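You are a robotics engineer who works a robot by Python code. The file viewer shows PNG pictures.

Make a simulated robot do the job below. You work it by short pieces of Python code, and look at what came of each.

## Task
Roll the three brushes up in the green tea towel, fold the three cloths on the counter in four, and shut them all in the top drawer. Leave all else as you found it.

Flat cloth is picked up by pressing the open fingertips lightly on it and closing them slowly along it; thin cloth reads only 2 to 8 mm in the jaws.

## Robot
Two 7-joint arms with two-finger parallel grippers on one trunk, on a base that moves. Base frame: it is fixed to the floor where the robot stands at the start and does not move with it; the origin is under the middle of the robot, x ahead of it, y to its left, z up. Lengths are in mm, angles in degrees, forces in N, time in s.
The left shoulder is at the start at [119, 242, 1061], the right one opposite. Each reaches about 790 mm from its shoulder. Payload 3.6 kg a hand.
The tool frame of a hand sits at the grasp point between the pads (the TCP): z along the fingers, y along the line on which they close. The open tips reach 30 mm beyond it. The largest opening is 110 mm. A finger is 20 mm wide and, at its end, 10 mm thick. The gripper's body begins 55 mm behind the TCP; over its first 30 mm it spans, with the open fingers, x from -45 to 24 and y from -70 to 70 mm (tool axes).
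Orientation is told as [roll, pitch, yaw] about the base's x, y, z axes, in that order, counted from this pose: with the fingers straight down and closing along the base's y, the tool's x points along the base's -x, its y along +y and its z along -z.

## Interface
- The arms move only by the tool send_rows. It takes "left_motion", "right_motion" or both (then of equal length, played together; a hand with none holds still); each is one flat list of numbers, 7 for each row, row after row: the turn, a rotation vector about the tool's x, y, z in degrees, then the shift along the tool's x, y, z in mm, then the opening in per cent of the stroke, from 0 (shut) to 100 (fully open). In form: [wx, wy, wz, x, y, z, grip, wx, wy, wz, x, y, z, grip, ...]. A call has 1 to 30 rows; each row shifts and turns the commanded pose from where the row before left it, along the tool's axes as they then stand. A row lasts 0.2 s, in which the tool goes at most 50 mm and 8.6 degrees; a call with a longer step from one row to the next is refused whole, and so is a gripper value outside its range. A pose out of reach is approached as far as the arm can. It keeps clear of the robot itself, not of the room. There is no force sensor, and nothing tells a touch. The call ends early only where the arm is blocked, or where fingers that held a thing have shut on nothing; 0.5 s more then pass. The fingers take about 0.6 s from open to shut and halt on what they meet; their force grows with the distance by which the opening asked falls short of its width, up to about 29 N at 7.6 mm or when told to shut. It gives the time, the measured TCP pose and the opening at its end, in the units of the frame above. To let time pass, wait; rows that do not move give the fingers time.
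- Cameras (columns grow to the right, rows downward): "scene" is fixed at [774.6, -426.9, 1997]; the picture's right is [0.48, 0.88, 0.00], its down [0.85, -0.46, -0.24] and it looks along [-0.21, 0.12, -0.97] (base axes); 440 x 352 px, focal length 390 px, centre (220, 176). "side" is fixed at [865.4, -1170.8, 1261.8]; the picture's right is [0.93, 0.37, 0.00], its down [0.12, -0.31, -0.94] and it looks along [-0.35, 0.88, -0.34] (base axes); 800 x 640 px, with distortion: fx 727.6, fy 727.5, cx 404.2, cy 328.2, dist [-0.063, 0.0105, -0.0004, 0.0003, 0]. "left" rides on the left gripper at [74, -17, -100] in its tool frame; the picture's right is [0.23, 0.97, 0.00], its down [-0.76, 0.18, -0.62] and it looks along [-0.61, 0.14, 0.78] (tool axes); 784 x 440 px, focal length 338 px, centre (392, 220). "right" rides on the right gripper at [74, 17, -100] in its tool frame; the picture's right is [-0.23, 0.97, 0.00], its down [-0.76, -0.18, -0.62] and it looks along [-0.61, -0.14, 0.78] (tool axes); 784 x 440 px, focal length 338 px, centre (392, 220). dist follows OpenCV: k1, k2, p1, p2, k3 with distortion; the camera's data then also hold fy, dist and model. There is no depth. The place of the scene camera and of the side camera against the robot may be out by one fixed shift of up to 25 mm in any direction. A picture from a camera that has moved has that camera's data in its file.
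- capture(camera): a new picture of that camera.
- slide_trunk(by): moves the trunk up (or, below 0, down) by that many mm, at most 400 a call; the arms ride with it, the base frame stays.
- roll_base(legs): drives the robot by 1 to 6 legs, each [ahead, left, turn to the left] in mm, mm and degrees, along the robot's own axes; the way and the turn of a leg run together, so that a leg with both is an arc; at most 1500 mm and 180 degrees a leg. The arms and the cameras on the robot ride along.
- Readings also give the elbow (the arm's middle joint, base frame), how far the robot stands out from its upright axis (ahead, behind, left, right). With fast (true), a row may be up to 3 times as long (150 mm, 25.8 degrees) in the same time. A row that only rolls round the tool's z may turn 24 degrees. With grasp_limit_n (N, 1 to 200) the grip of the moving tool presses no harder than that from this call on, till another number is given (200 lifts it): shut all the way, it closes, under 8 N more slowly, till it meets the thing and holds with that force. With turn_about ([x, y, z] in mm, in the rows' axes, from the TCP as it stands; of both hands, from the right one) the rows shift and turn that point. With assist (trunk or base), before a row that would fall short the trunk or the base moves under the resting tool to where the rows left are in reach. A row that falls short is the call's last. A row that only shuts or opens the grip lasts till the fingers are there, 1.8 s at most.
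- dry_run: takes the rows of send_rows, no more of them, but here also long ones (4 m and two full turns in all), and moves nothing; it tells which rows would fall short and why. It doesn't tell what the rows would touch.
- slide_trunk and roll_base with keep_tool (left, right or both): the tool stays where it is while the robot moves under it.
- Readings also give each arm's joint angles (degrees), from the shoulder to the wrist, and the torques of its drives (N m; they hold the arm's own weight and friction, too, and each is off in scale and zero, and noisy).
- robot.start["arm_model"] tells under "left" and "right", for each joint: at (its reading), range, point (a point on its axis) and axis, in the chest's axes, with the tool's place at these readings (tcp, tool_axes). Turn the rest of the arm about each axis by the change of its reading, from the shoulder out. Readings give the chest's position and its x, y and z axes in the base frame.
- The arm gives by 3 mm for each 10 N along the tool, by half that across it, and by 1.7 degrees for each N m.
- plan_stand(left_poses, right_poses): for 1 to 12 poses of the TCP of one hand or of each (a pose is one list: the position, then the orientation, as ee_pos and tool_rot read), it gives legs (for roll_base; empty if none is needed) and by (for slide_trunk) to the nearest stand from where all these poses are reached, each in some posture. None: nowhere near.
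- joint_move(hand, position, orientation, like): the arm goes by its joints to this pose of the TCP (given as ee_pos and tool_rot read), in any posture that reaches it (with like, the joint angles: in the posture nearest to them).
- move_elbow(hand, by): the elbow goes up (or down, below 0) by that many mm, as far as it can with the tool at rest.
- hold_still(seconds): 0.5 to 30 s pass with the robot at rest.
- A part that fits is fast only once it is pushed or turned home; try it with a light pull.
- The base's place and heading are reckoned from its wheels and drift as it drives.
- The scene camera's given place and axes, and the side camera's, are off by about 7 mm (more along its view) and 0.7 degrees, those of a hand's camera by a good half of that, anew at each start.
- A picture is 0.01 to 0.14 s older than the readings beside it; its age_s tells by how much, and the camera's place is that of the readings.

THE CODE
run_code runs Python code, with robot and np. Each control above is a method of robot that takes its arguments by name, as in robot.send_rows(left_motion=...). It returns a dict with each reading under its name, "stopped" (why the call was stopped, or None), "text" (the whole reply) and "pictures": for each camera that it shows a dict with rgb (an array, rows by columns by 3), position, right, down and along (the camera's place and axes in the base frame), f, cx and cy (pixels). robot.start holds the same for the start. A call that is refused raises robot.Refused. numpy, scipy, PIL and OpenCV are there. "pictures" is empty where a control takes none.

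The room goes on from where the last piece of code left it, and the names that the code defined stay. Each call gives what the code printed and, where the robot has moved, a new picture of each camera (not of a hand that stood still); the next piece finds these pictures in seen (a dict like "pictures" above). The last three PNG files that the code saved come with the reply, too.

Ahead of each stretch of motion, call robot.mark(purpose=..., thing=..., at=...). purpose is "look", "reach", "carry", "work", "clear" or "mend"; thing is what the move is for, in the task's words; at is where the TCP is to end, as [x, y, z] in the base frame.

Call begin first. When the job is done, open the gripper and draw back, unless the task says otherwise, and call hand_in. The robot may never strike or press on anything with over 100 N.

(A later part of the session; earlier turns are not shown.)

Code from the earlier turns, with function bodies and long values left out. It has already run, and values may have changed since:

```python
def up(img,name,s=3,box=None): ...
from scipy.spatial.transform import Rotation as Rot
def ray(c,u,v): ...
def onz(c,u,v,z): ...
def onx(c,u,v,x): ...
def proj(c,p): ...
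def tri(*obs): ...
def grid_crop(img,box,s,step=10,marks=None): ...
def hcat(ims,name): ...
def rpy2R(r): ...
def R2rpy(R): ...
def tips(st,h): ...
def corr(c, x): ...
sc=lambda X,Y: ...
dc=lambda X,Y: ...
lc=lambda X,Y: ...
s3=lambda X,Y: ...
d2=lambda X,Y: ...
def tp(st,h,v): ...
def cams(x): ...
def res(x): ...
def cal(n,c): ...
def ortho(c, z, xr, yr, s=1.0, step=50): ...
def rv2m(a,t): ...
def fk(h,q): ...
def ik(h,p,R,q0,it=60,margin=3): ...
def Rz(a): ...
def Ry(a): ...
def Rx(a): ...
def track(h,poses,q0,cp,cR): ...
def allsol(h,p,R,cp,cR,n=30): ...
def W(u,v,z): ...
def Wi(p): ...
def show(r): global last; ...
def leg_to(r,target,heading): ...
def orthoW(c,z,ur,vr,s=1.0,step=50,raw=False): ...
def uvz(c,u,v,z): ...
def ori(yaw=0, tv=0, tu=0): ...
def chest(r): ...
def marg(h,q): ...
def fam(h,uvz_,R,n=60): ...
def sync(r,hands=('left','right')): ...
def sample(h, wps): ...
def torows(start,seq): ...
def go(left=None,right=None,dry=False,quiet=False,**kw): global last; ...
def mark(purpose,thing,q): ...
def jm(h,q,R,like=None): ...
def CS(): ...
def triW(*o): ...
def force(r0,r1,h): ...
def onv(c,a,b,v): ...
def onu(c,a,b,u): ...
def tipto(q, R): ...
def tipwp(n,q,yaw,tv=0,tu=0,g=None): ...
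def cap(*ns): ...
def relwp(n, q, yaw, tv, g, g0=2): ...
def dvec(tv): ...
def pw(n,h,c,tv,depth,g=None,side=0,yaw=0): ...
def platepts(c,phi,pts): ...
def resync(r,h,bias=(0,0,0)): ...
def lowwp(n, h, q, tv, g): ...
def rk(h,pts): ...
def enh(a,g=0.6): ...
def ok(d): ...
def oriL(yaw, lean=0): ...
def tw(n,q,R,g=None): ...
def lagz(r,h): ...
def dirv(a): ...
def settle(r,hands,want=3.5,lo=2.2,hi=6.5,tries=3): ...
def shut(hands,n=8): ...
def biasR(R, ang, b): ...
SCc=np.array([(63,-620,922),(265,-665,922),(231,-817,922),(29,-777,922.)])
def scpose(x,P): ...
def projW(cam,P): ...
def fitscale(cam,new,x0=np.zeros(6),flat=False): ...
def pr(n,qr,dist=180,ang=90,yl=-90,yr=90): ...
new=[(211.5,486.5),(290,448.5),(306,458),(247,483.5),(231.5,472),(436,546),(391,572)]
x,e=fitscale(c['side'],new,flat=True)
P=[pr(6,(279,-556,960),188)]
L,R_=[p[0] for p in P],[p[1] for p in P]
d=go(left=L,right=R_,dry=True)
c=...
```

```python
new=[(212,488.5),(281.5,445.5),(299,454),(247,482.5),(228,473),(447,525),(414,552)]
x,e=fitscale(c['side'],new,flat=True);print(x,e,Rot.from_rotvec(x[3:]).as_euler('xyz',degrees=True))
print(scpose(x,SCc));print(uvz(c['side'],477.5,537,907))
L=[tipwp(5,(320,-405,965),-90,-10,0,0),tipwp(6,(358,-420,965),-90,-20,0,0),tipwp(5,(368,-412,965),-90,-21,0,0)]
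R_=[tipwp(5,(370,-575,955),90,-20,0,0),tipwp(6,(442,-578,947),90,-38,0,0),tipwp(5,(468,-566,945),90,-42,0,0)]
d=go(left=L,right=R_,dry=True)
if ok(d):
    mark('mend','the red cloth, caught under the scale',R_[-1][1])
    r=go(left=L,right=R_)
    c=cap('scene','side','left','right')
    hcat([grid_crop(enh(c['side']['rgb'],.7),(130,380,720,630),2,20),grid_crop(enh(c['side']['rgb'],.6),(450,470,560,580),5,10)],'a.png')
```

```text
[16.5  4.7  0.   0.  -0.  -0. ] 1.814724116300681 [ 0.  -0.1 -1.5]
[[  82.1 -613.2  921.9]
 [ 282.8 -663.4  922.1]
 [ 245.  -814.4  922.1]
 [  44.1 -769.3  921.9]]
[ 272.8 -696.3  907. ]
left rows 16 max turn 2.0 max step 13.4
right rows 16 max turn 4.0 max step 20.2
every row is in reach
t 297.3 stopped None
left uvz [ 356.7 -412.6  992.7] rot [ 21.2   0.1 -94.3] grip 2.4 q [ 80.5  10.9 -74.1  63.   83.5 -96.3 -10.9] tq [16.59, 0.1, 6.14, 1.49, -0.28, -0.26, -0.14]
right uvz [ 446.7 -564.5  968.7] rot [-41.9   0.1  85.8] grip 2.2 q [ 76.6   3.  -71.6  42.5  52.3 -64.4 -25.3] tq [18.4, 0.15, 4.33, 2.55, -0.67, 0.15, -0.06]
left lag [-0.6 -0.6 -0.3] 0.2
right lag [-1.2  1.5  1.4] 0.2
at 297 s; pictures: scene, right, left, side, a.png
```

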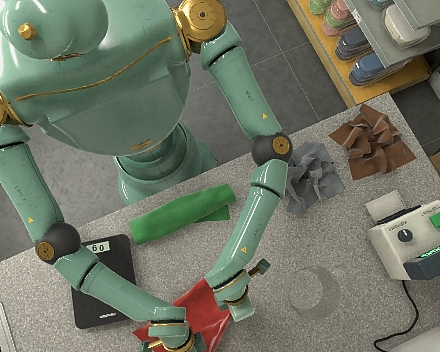

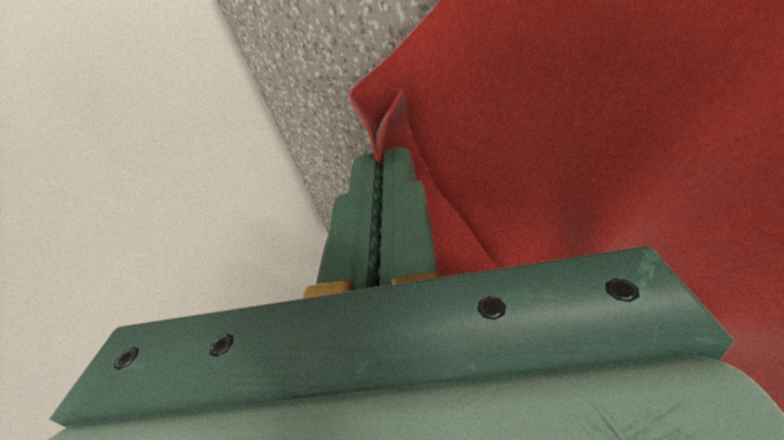

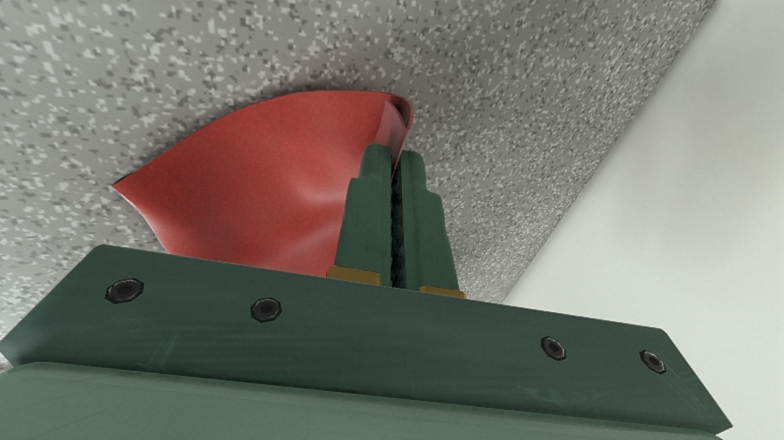

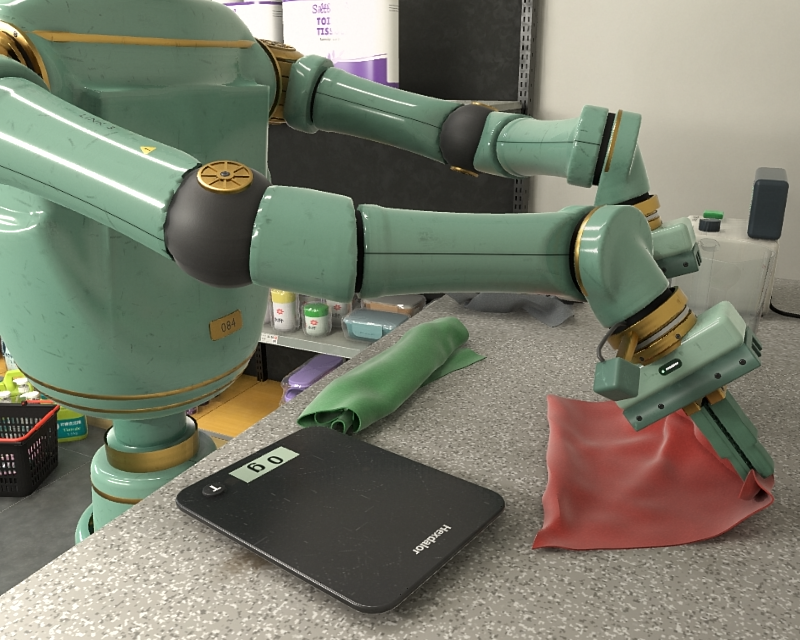

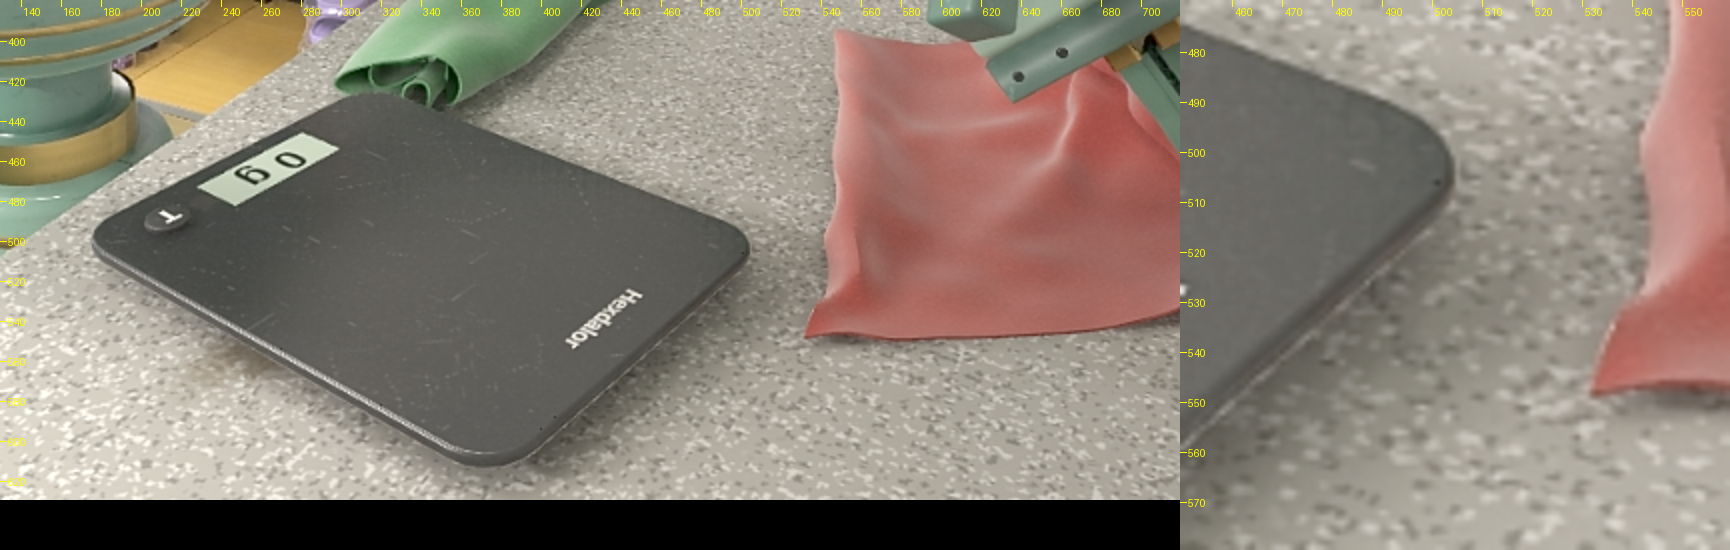

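```python
B=uvz(c['side'],532,548,907);Cc=uvz(c['side'],547,395,907);print(B,Cc,np.linalg.norm(B-Cc))
L=[tipwp(5,(335,-392,1050),-90,-14,0,0),tipwp(5,(270,-372,1140),-90,-4,0,0),tipwp(6,(172,-365,1155),-90,0,0,0)]
R_=[tipwp(5,(405,-562,1045),90,-28,0,0),tipwp(5,(295,-562,1143),90,-8,0,0),tipwp(6,(176,-565,1158),90,0,0,0)]
d=go(left=L,right=R_,dry=True)
if ok(d):
    mark('work','fold the red cloth',L[-1][1])
    r=go(left=L,right=R_)
    c=cap('scene','side','left','right')
    grid_crop(enh(c['side']['rgb'],.8),(330,110,560,480),3,20).save('a.png')
```

```text
[ 314.4 -692.2  907. ] [ 251.4 -421.   907. ] 278.4941904057011
left rows 16 max turn 2.0 max step 24.5
right rows 16 max turn 4.0 max step 31.0
every row is in reach
t 300.9 stopped None
left uvz [ 169.5 -365.3 1184.7] rot [  0.1  -0.3 -94.3] grip 2.4 q [ 109.1   30.7  -81.    99.2  150.4 -129.4   27.6] tq [13.19, 1.22, 6.34, -2.13, -0.1, -0.65, -0.16]
right uvz [ 174.2 -563.7 1189.7] rot [-0.5 -0.2 85.7] grip 2.2 q [ 105.9   22.4  -76.    94.   150.9 -135.4   34.9] tq [14.73, 1.73, 5.86, -2.19, -0.13, -0.64, 0.0]
left lag [-2.5 -0.3 -0.3] 0.3
right lag [-1.8  1.3  1.7] 0.5
at 302 s; pictures: scene, right, left, side, a.png
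```

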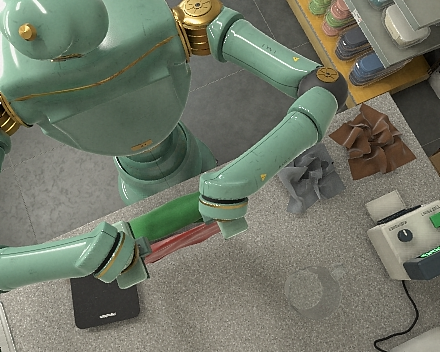

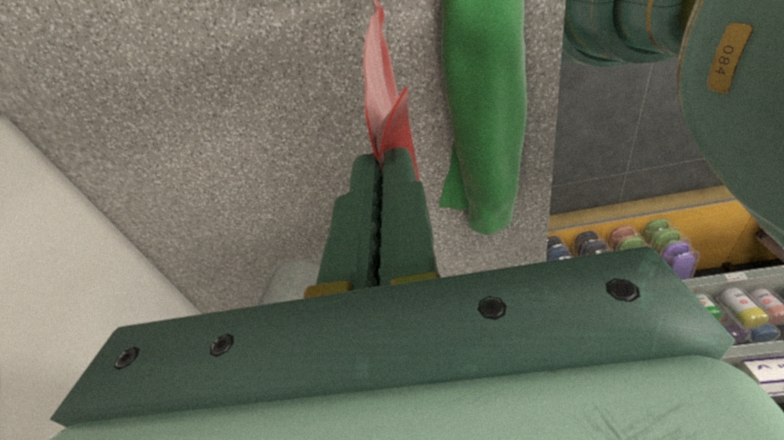

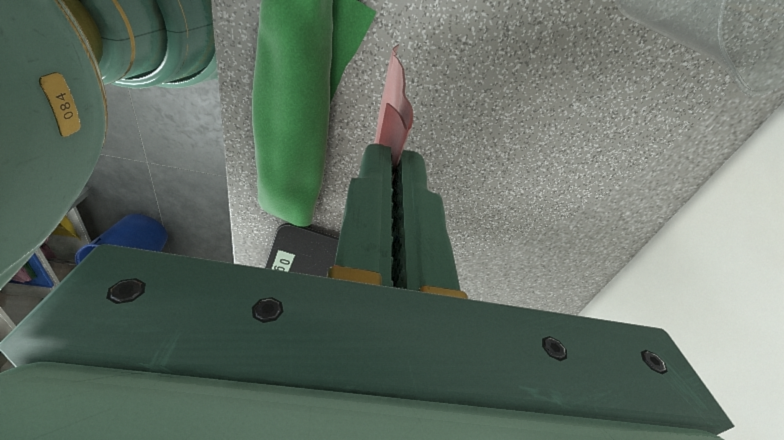

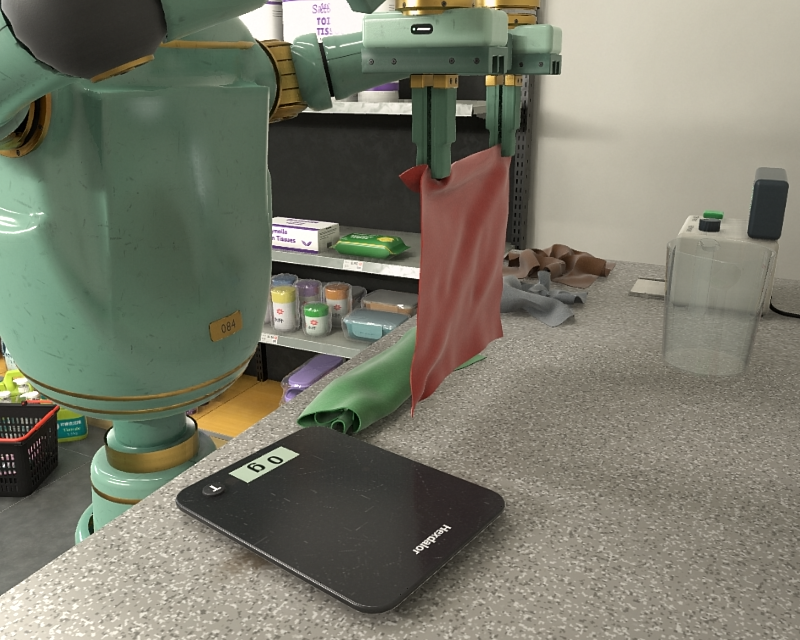

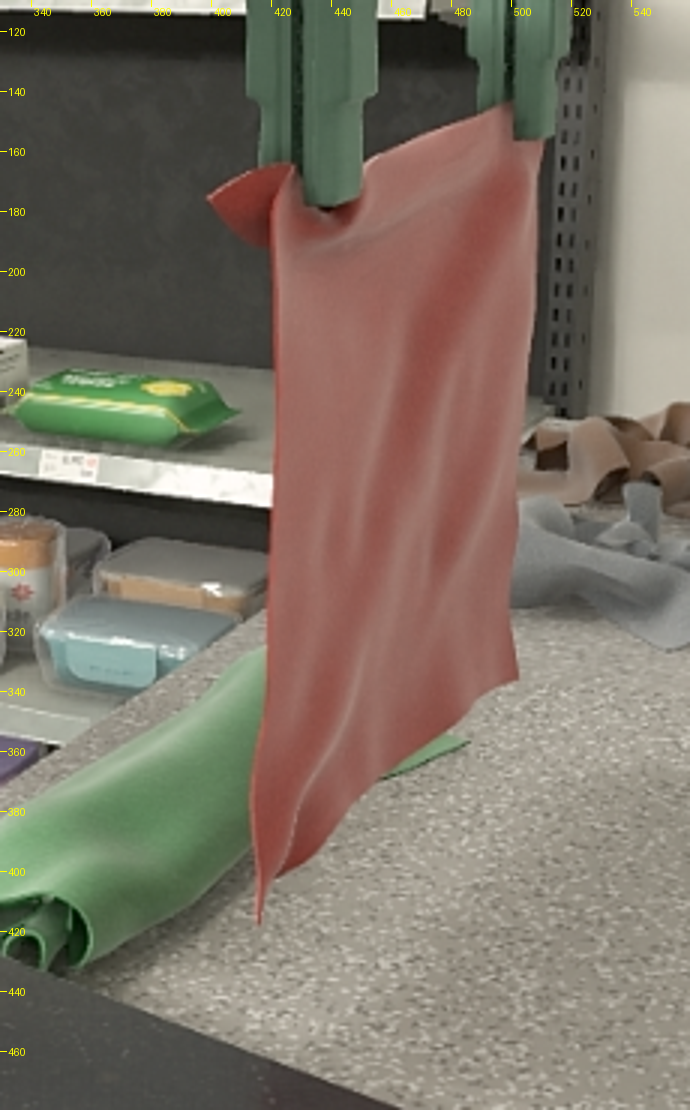

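```python
print('C',triW((c['side'],503,336),(c['left'],394,47)))
print('B',triW((c['side'],416,417),(c['right'],376,0)))
print('A',triW((c['side'],399,176),(c['right'],408,88)))
print([onu(c['side'],416,417,u) for u in (165,172,180)])
hcat([grid_crop(enh(c['left']['rgb']),(350,30,440,180),5,10),grid_crop(enh(c['right']['rgb']),(340,0,430,180),5,10)],'a.png')
```

```text
C (array([ 175.8, -363.5,  945.5]), [4.3, 4.3])
B (array([ 178.7, -606.6,  948.5]), [1.0, 1.0])
A (array([ 159.7, -596.4, 1159.6]), [0.4, 0.4])
[array([ 165. , -574.7,  931.5]), array([ 172. , -589.7,  939.7]), array([ 180. , -607. ,  949.1])]
at 302 s; pictures: a.png
```

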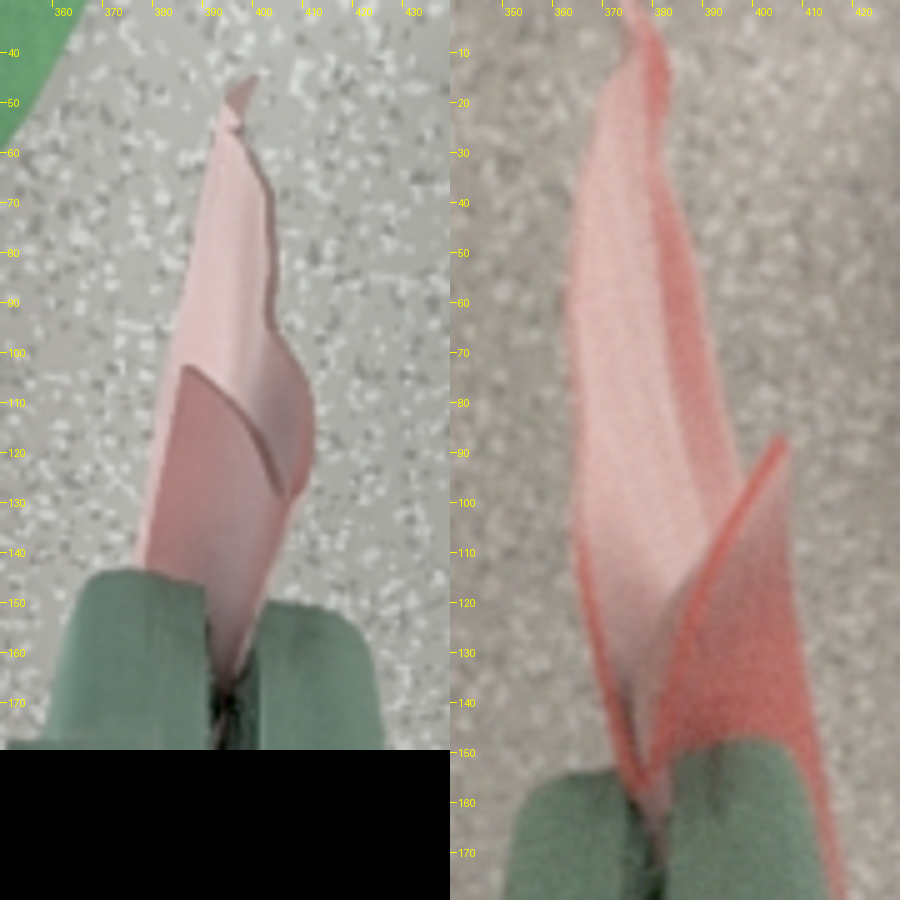

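```python
def pr2(n,u,z,vc,dist,g=0,tv=0):
    return tipwp(n,(u,vc+dist/2,z),-90,tv,0,g),tipwp(n,(u+4,vc-dist/2,z+3),90,tv,0,g)
P=[pr2(3,176,1115,-455,202),pr2(9,300,990,-455,202)]
L,R_=[p[0] for p in P],[p[1] for p in P]
d=go(left=L,right=R_,dry=True)
if ok(d):
    mark('work','fold the red cloth',L[-1][1])
    r=go(left=L,right=R_)
    c=cap('scene','side','left','right')
    hcat([orthoW(c['left'],907,(130,350),(-520,-290),3.2,25),orthoW(c['right'],907,(130,350),(-650,-420),3.2,25)],'a.png')
    orthoW(c['scene'],907,(100,400),(-680,-280),2.5).save('b.png')
```

```text
left rows 12 max turn 0.0 max step 24.5
right rows 12 max turn 0.0 max step 24.5
every row is in reach
t 305.2 stopped None
left uvz [ 298.  -355.5 1020.2] rot [  0.1  -0.4 -94.4] grip 2.4 q [  83.9   18.8  -72.2   67.1  115.3 -120.6   -3.6] tq [16.57, 3.06, 6.02, 0.68, -0.7, -0.79, -0.19]
right uvz [ 303.3 -554.1 1024.7] rot [-0.5 -0.3 85.9] grip 2.2 q [  81.7    7.   -64.3   58.3  109.3 -126.4    0. ] tq [16.91, 2.16, 4.68, 2.36, -0.9, -0.78, 0.02]
left lag [-2.  -1.5  0.2] 0.4
right lag [-0.7  1.9  1.7] 0.6
at 306 s; pictures: scene, right, left, side, a.png, b.png
```

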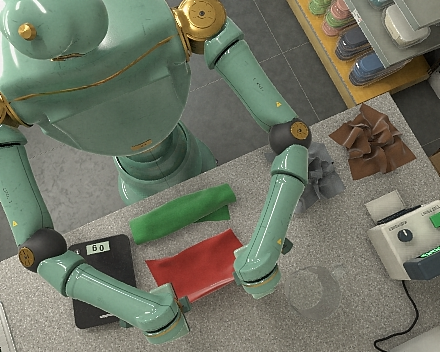

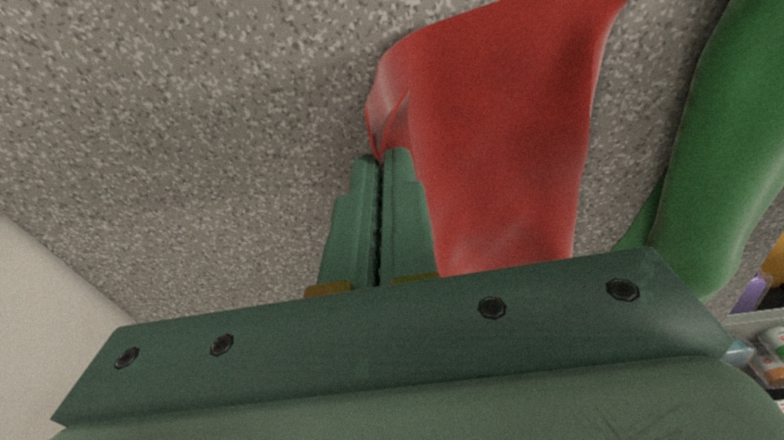

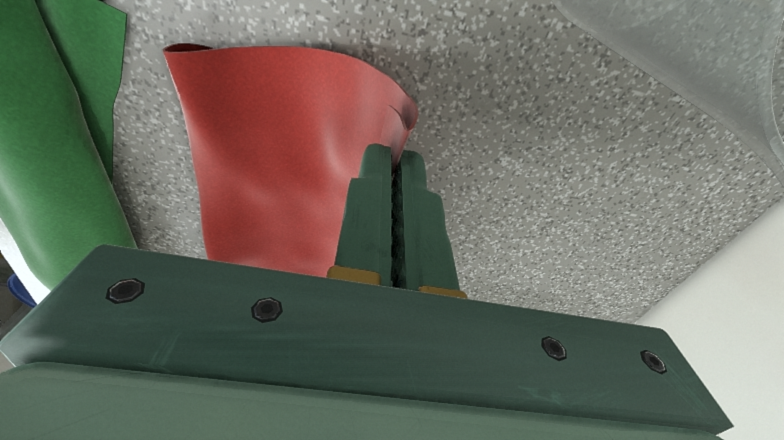

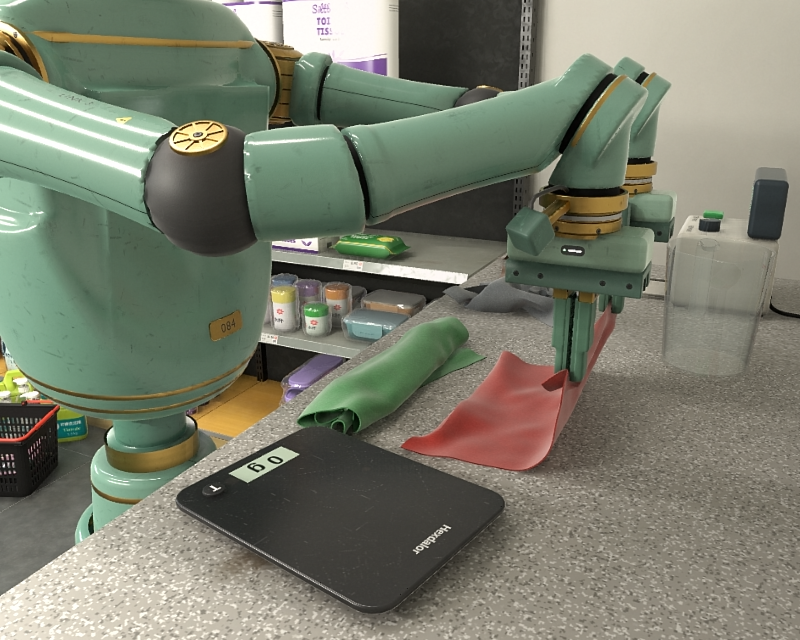

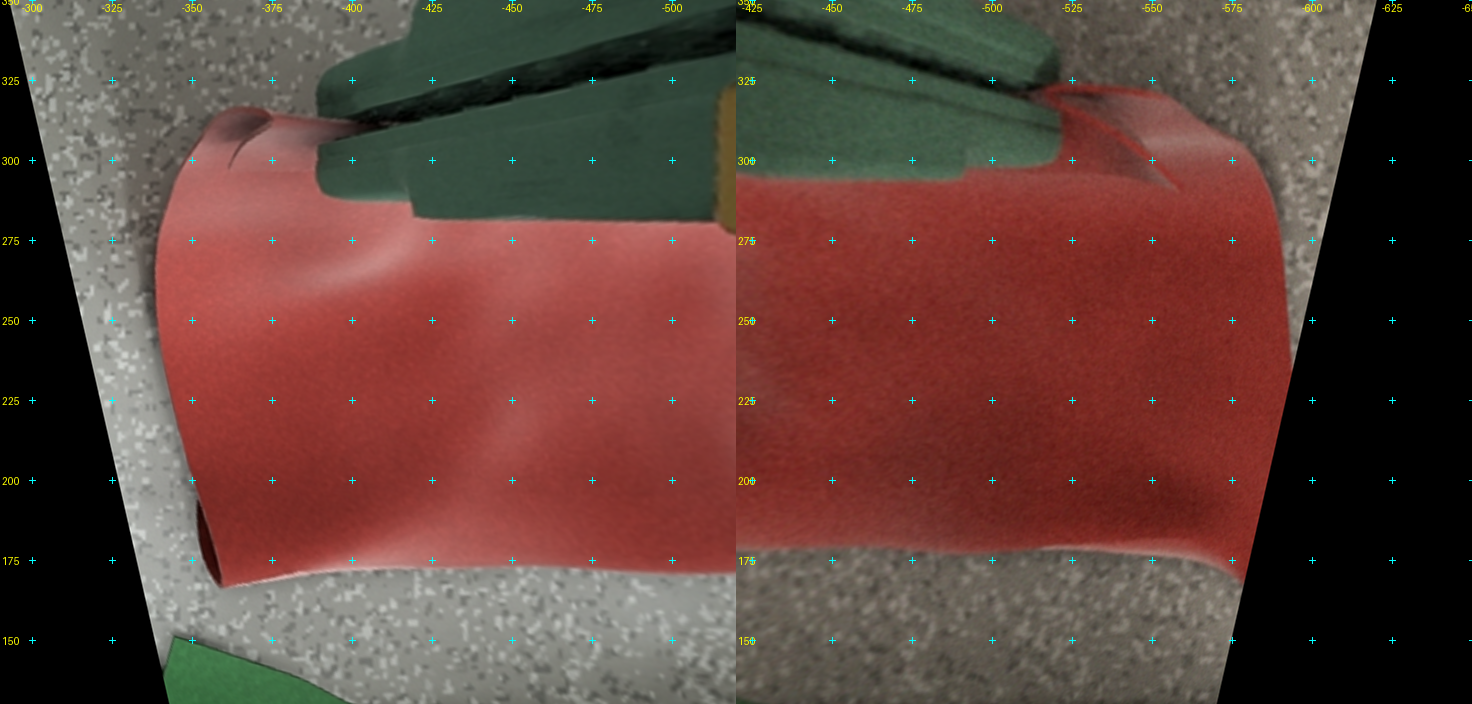

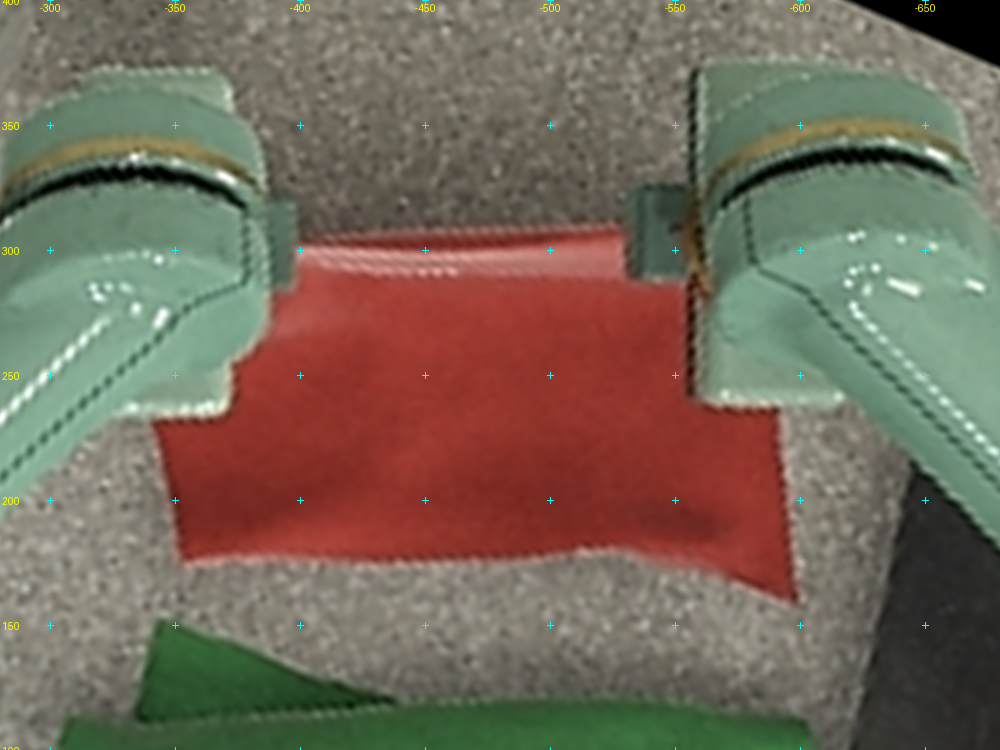

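```python
P=[pr2(7,180,1112,-455,199),pr2(3,153,1130,-455,199),pr2(4,205,1104,-455,199),pr2(7,308,992,-455,199)]
L,R_=[p[0] for p in P],[p[1] for p in P]
d=go(left=L,right=R_,dry=True)
if ok(d):
    mark('mend','the red cloth',L[-1][1])
    r=go(left=L,right=R_)
    c=cap('scene','side','left','right')
    hcat([orthoW(c['left'],907,(130,350),(-520,-290),3.2,25),orthoW(c['right'],907,(130,350),(-650,-420),3.2,25)],'a.png')
    orthoW(c['scene'],907,(100,400),(-680,-280),2.5).save('b.png')
```

```text
left rows 21 max turn 0.0 max step 30.4
right rows 21 max turn 0.0 max step 30.4
every row is in reach
t 310.2 stopped None
left uvz [ 306.9 -356.4 1022.4] rot [  0.1  -0.3 -94.4] grip 2.4 q [  84.8   17.1  -72.2   63.3  114.9 -120.3   -5.6] tq [17.08, 1.08, 5.28, 0.64, -0.41, -0.49, -0.1]
right uvz [ 311.1 -553.5 1026.9] rot [-0.3 -0.2 85.9] grip 2.2 q [  81.7    4.8  -61.6   54.1  107.3 -127.6   -2. ] tq [16.99, 1.18, 4.05, 3.49, -0.5, -0.37, 0.06]
left lag [-1.1 -0.9  0.4] 0.3
right lag [-0.9  1.   1.9] 0.4
at 310 s; pictures: scene, right, left, side, a.png, b.png
```

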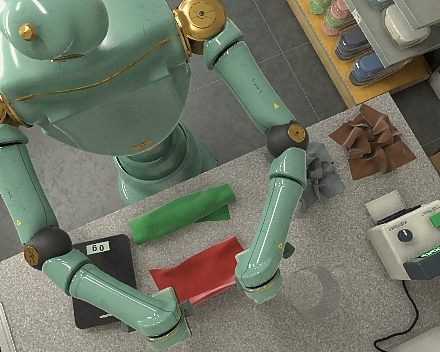

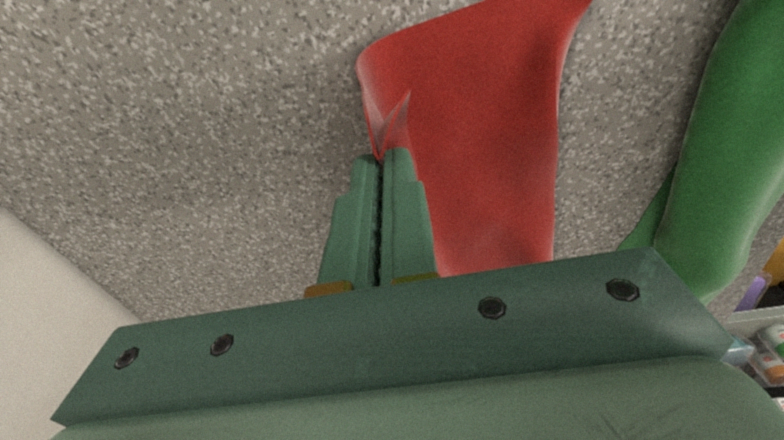

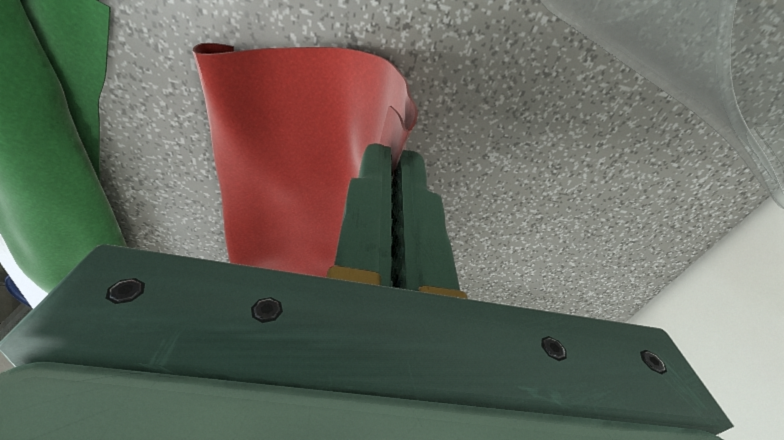

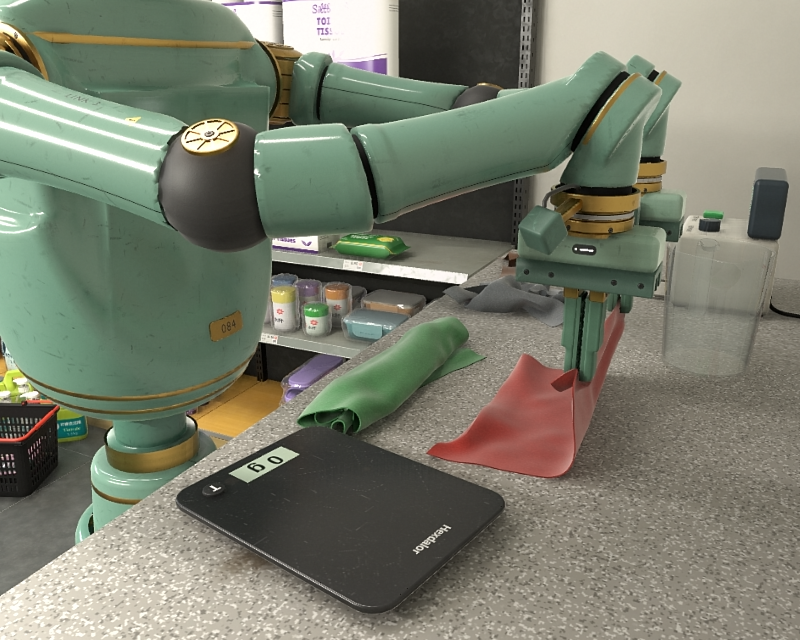

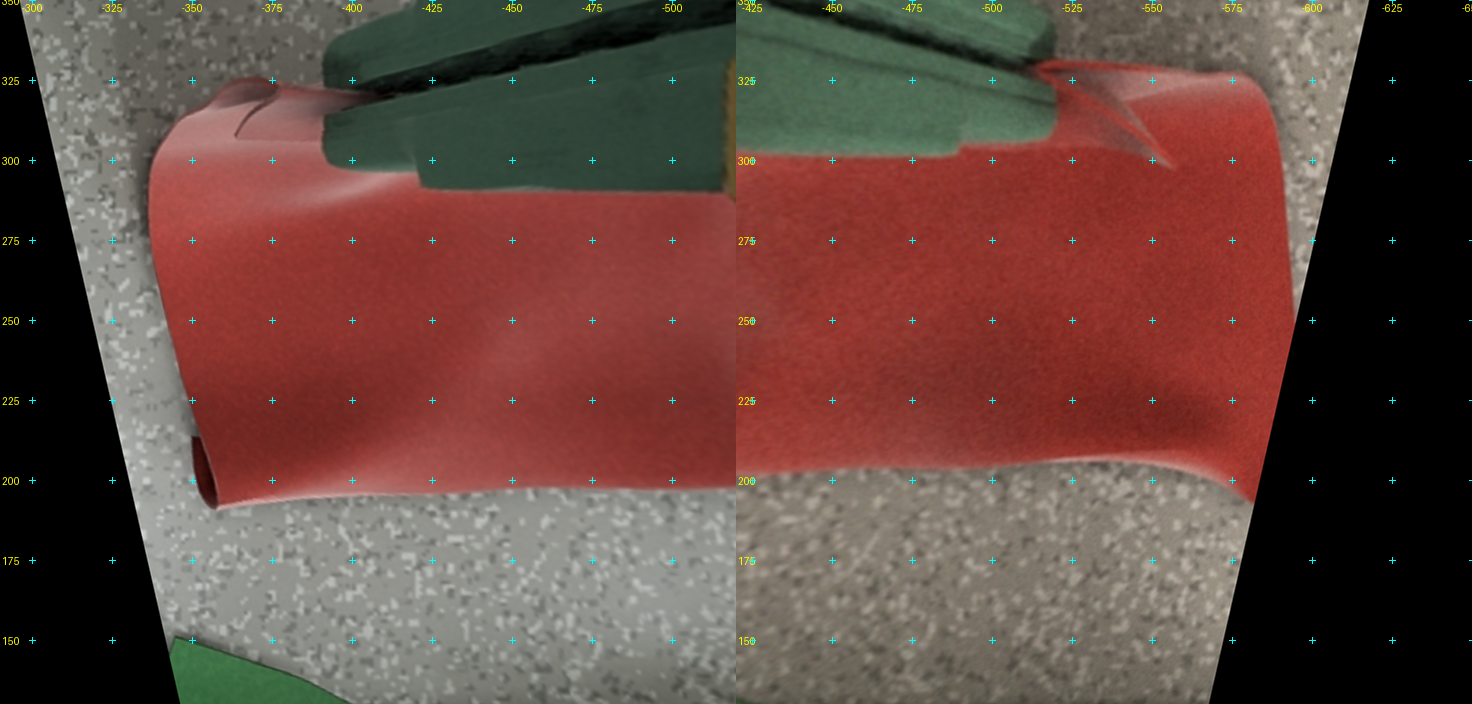

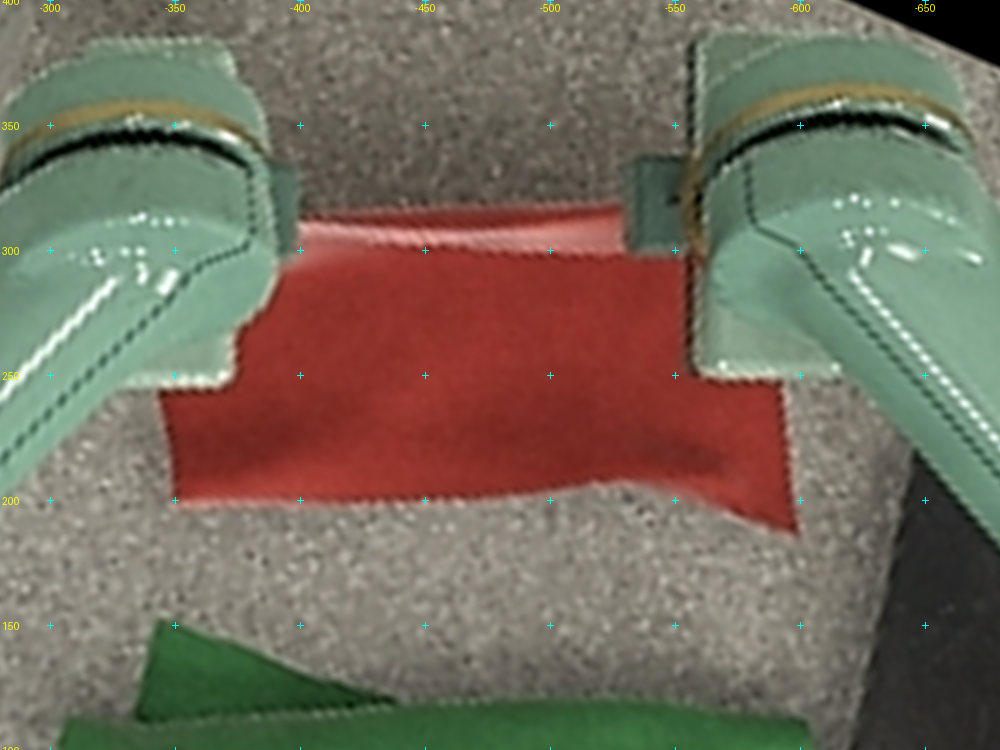

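```python
P=[pr2(6,190,1118,-455,199),pr2(3,152,1155,-455,199)]
L,R_=[p[0] for p in P],[p[1] for p in P]
d=go(left=L,right=R_,dry=True)
if ok(d):
    mark('mend','the red cloth',L[-1][1])
    r=go(left=L,right=R_)
    c=cap('scene','side','left','right')
    hcat([grid_crop(enh(c['side']['rgb'],.8),(370,280,520,450),5,20),grid_crop(enh(c['left']['rgb']),(350,20,440,180),5,10),grid_crop(enh(c['right']['rgb']),(340,0,430,180),5,10)],'a.png')
```

```text
left rows 9 max turn 0.0 max step 35.7
right rows 9 max turn 0.0 max step 35.7
every row is in reach
t 312.4 stopped None
left uvz [ 150.5 -355.9 1184.1] rot [  0.1  -0.3 -94.3] grip 2.4 q [ 109.3   33.7  -80.8  104.6  151.2 -128.6   29.6] tq [13.34, 1.35, 6.21, -1.69, -0.06, -0.49, -0.12]
right uvz [ 154.7 -554.3 1188.6] rot [-0.2 -0.2 85.7] grip 2.2 q [ 105.3   22.   -75.2   97.7  151.8 -135.2   39.1] tq [14.61, 1.38, 6.02, -1.83, -0.01, -0.54, -0.01]
left lag [-1.5 -0.4 -0.9] 0.3
right lag [-1.3  0.2  0.6] 0.3
at 314 s; pictures: scene, right, left, side, a.png
```

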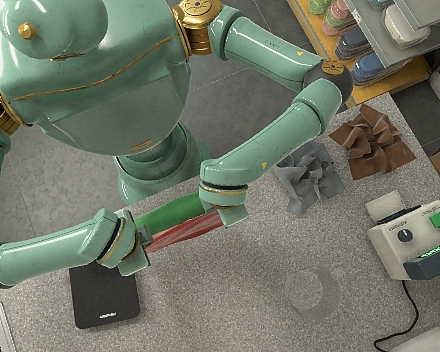

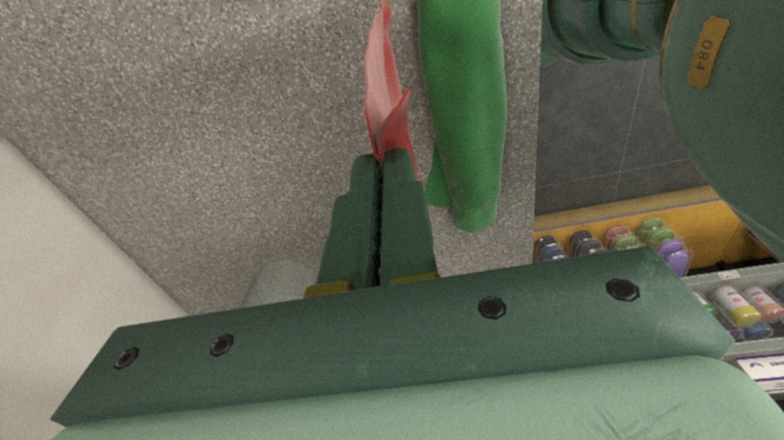

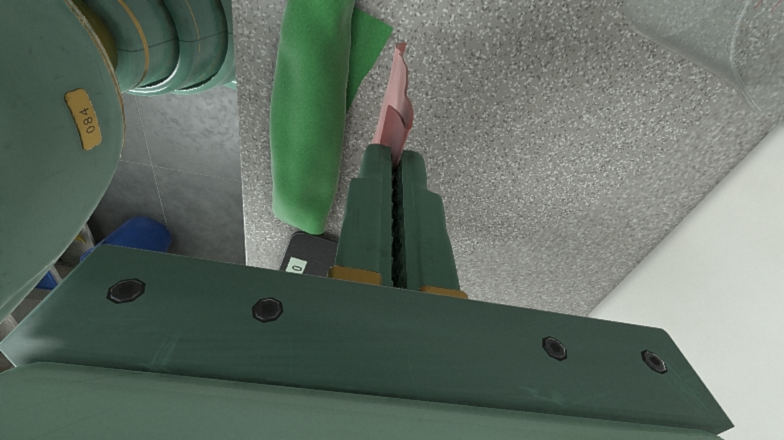

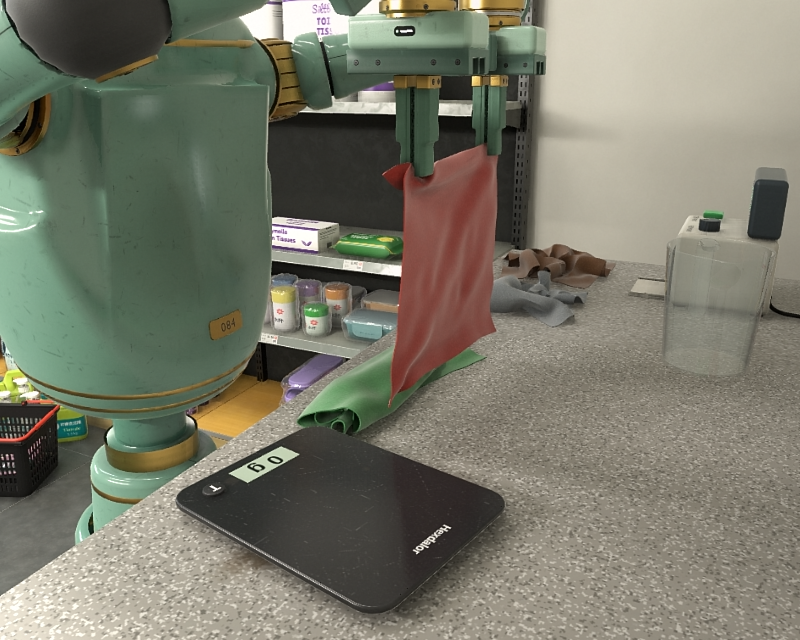

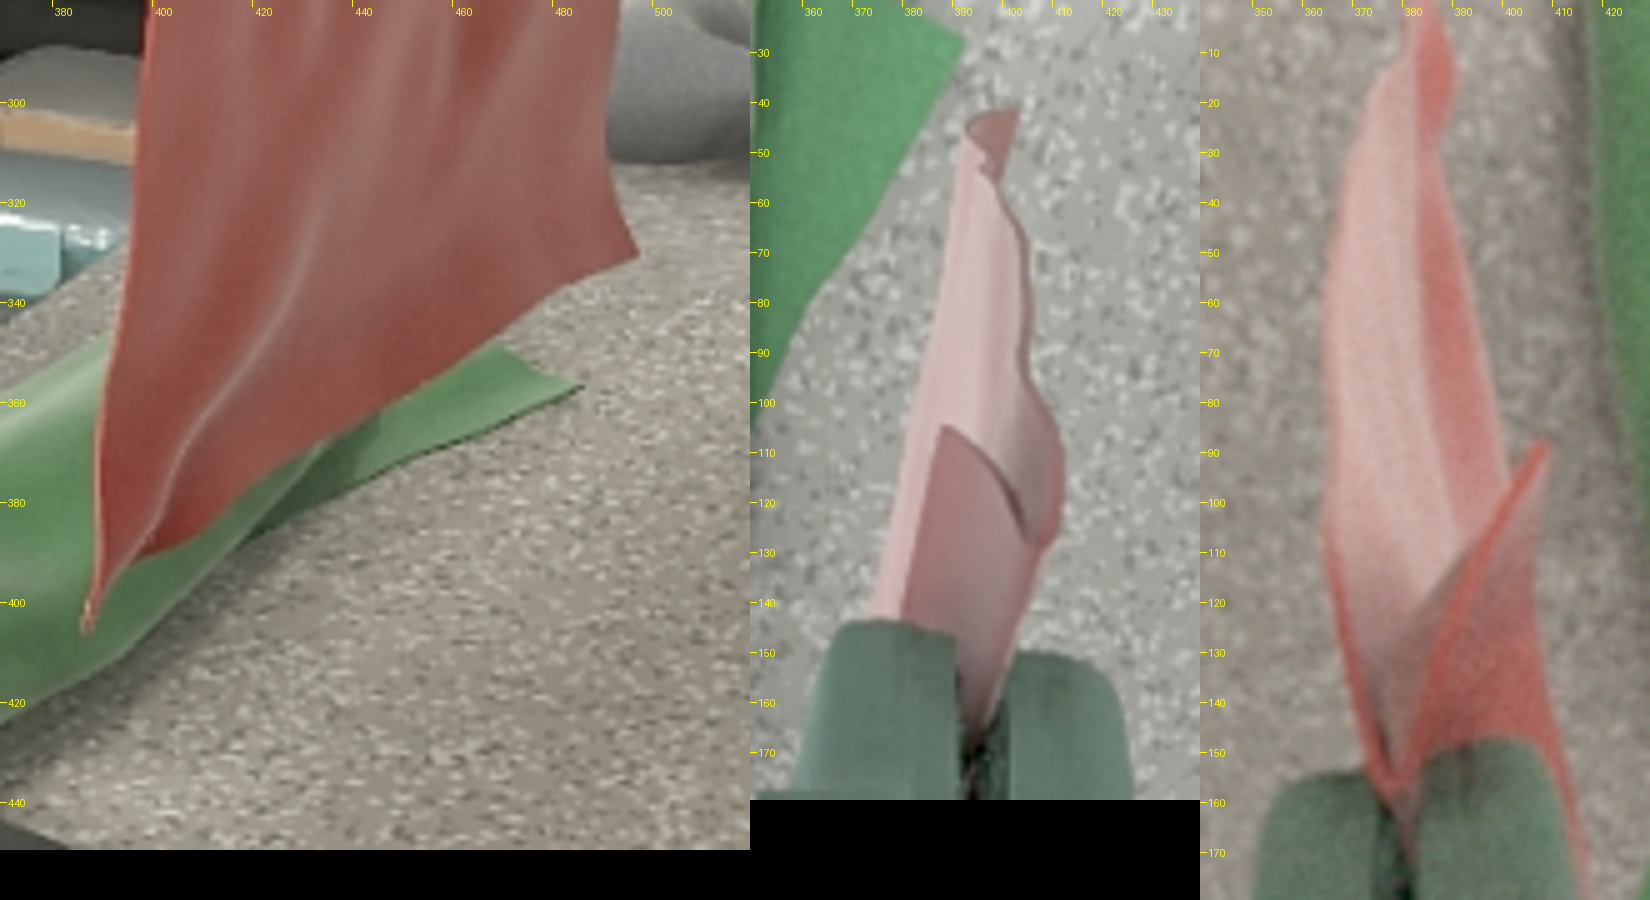

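```python
P=[pr2(2,158,1136,-455,199),pr2(3,212,1117,-455,199),pr2(7,318,1002,-455,199)]
L,R_=[p[0] for p in P],[p[1] for p in P]
d=go(left=L,right=R_,dry=True)
if ok(d):
    mark('work','fold the red cloth',L[-1][1])
    r=go(left=L,right=R_)
    c=cap('scene','side','left','right')
    hcat([orthoW(c['left'],907,(130,350),(-520,-290),3.2,25),orthoW(c['right'],907,(130,350),(-650,-420),3.2,25)],'a.png')
    orthoW(c['scene'],907,(100,400),(-680,-280),2.5).save('b.png')
```

```text
left rows 12 max turn 0.0 max step 27.6
right rows 12 max turn 0.0 max step 27.6
every row is in reach
t 316.8 stopped None
left uvz [ 317.3 -356.  1032.2] rot [  0.2  -0.2 -94.4] grip 2.4 q [  85.1   14.8  -69.2   58.9  114.1 -123.    -6.9] tq [16.7, 1.72, 5.49, 0.87, -0.41, -0.32, -0.09]
right uvz [ 320.8 -553.1 1036.8] rot [-0.3 -0.1 85.9] grip 2.2 q [  82.8    2.3  -58.7   49.2  105.4 -128.9   -4.2] tq [17.41, 1.26, 3.72, 3.65, -0.55, -0.36, -0.02]
left lag [-0.7 -0.5  0.2] 0.3
right lag [-1.2  1.4  1.8] 0.4
at 317 s; pictures: scene, right, left, side, a.png, b.png
```

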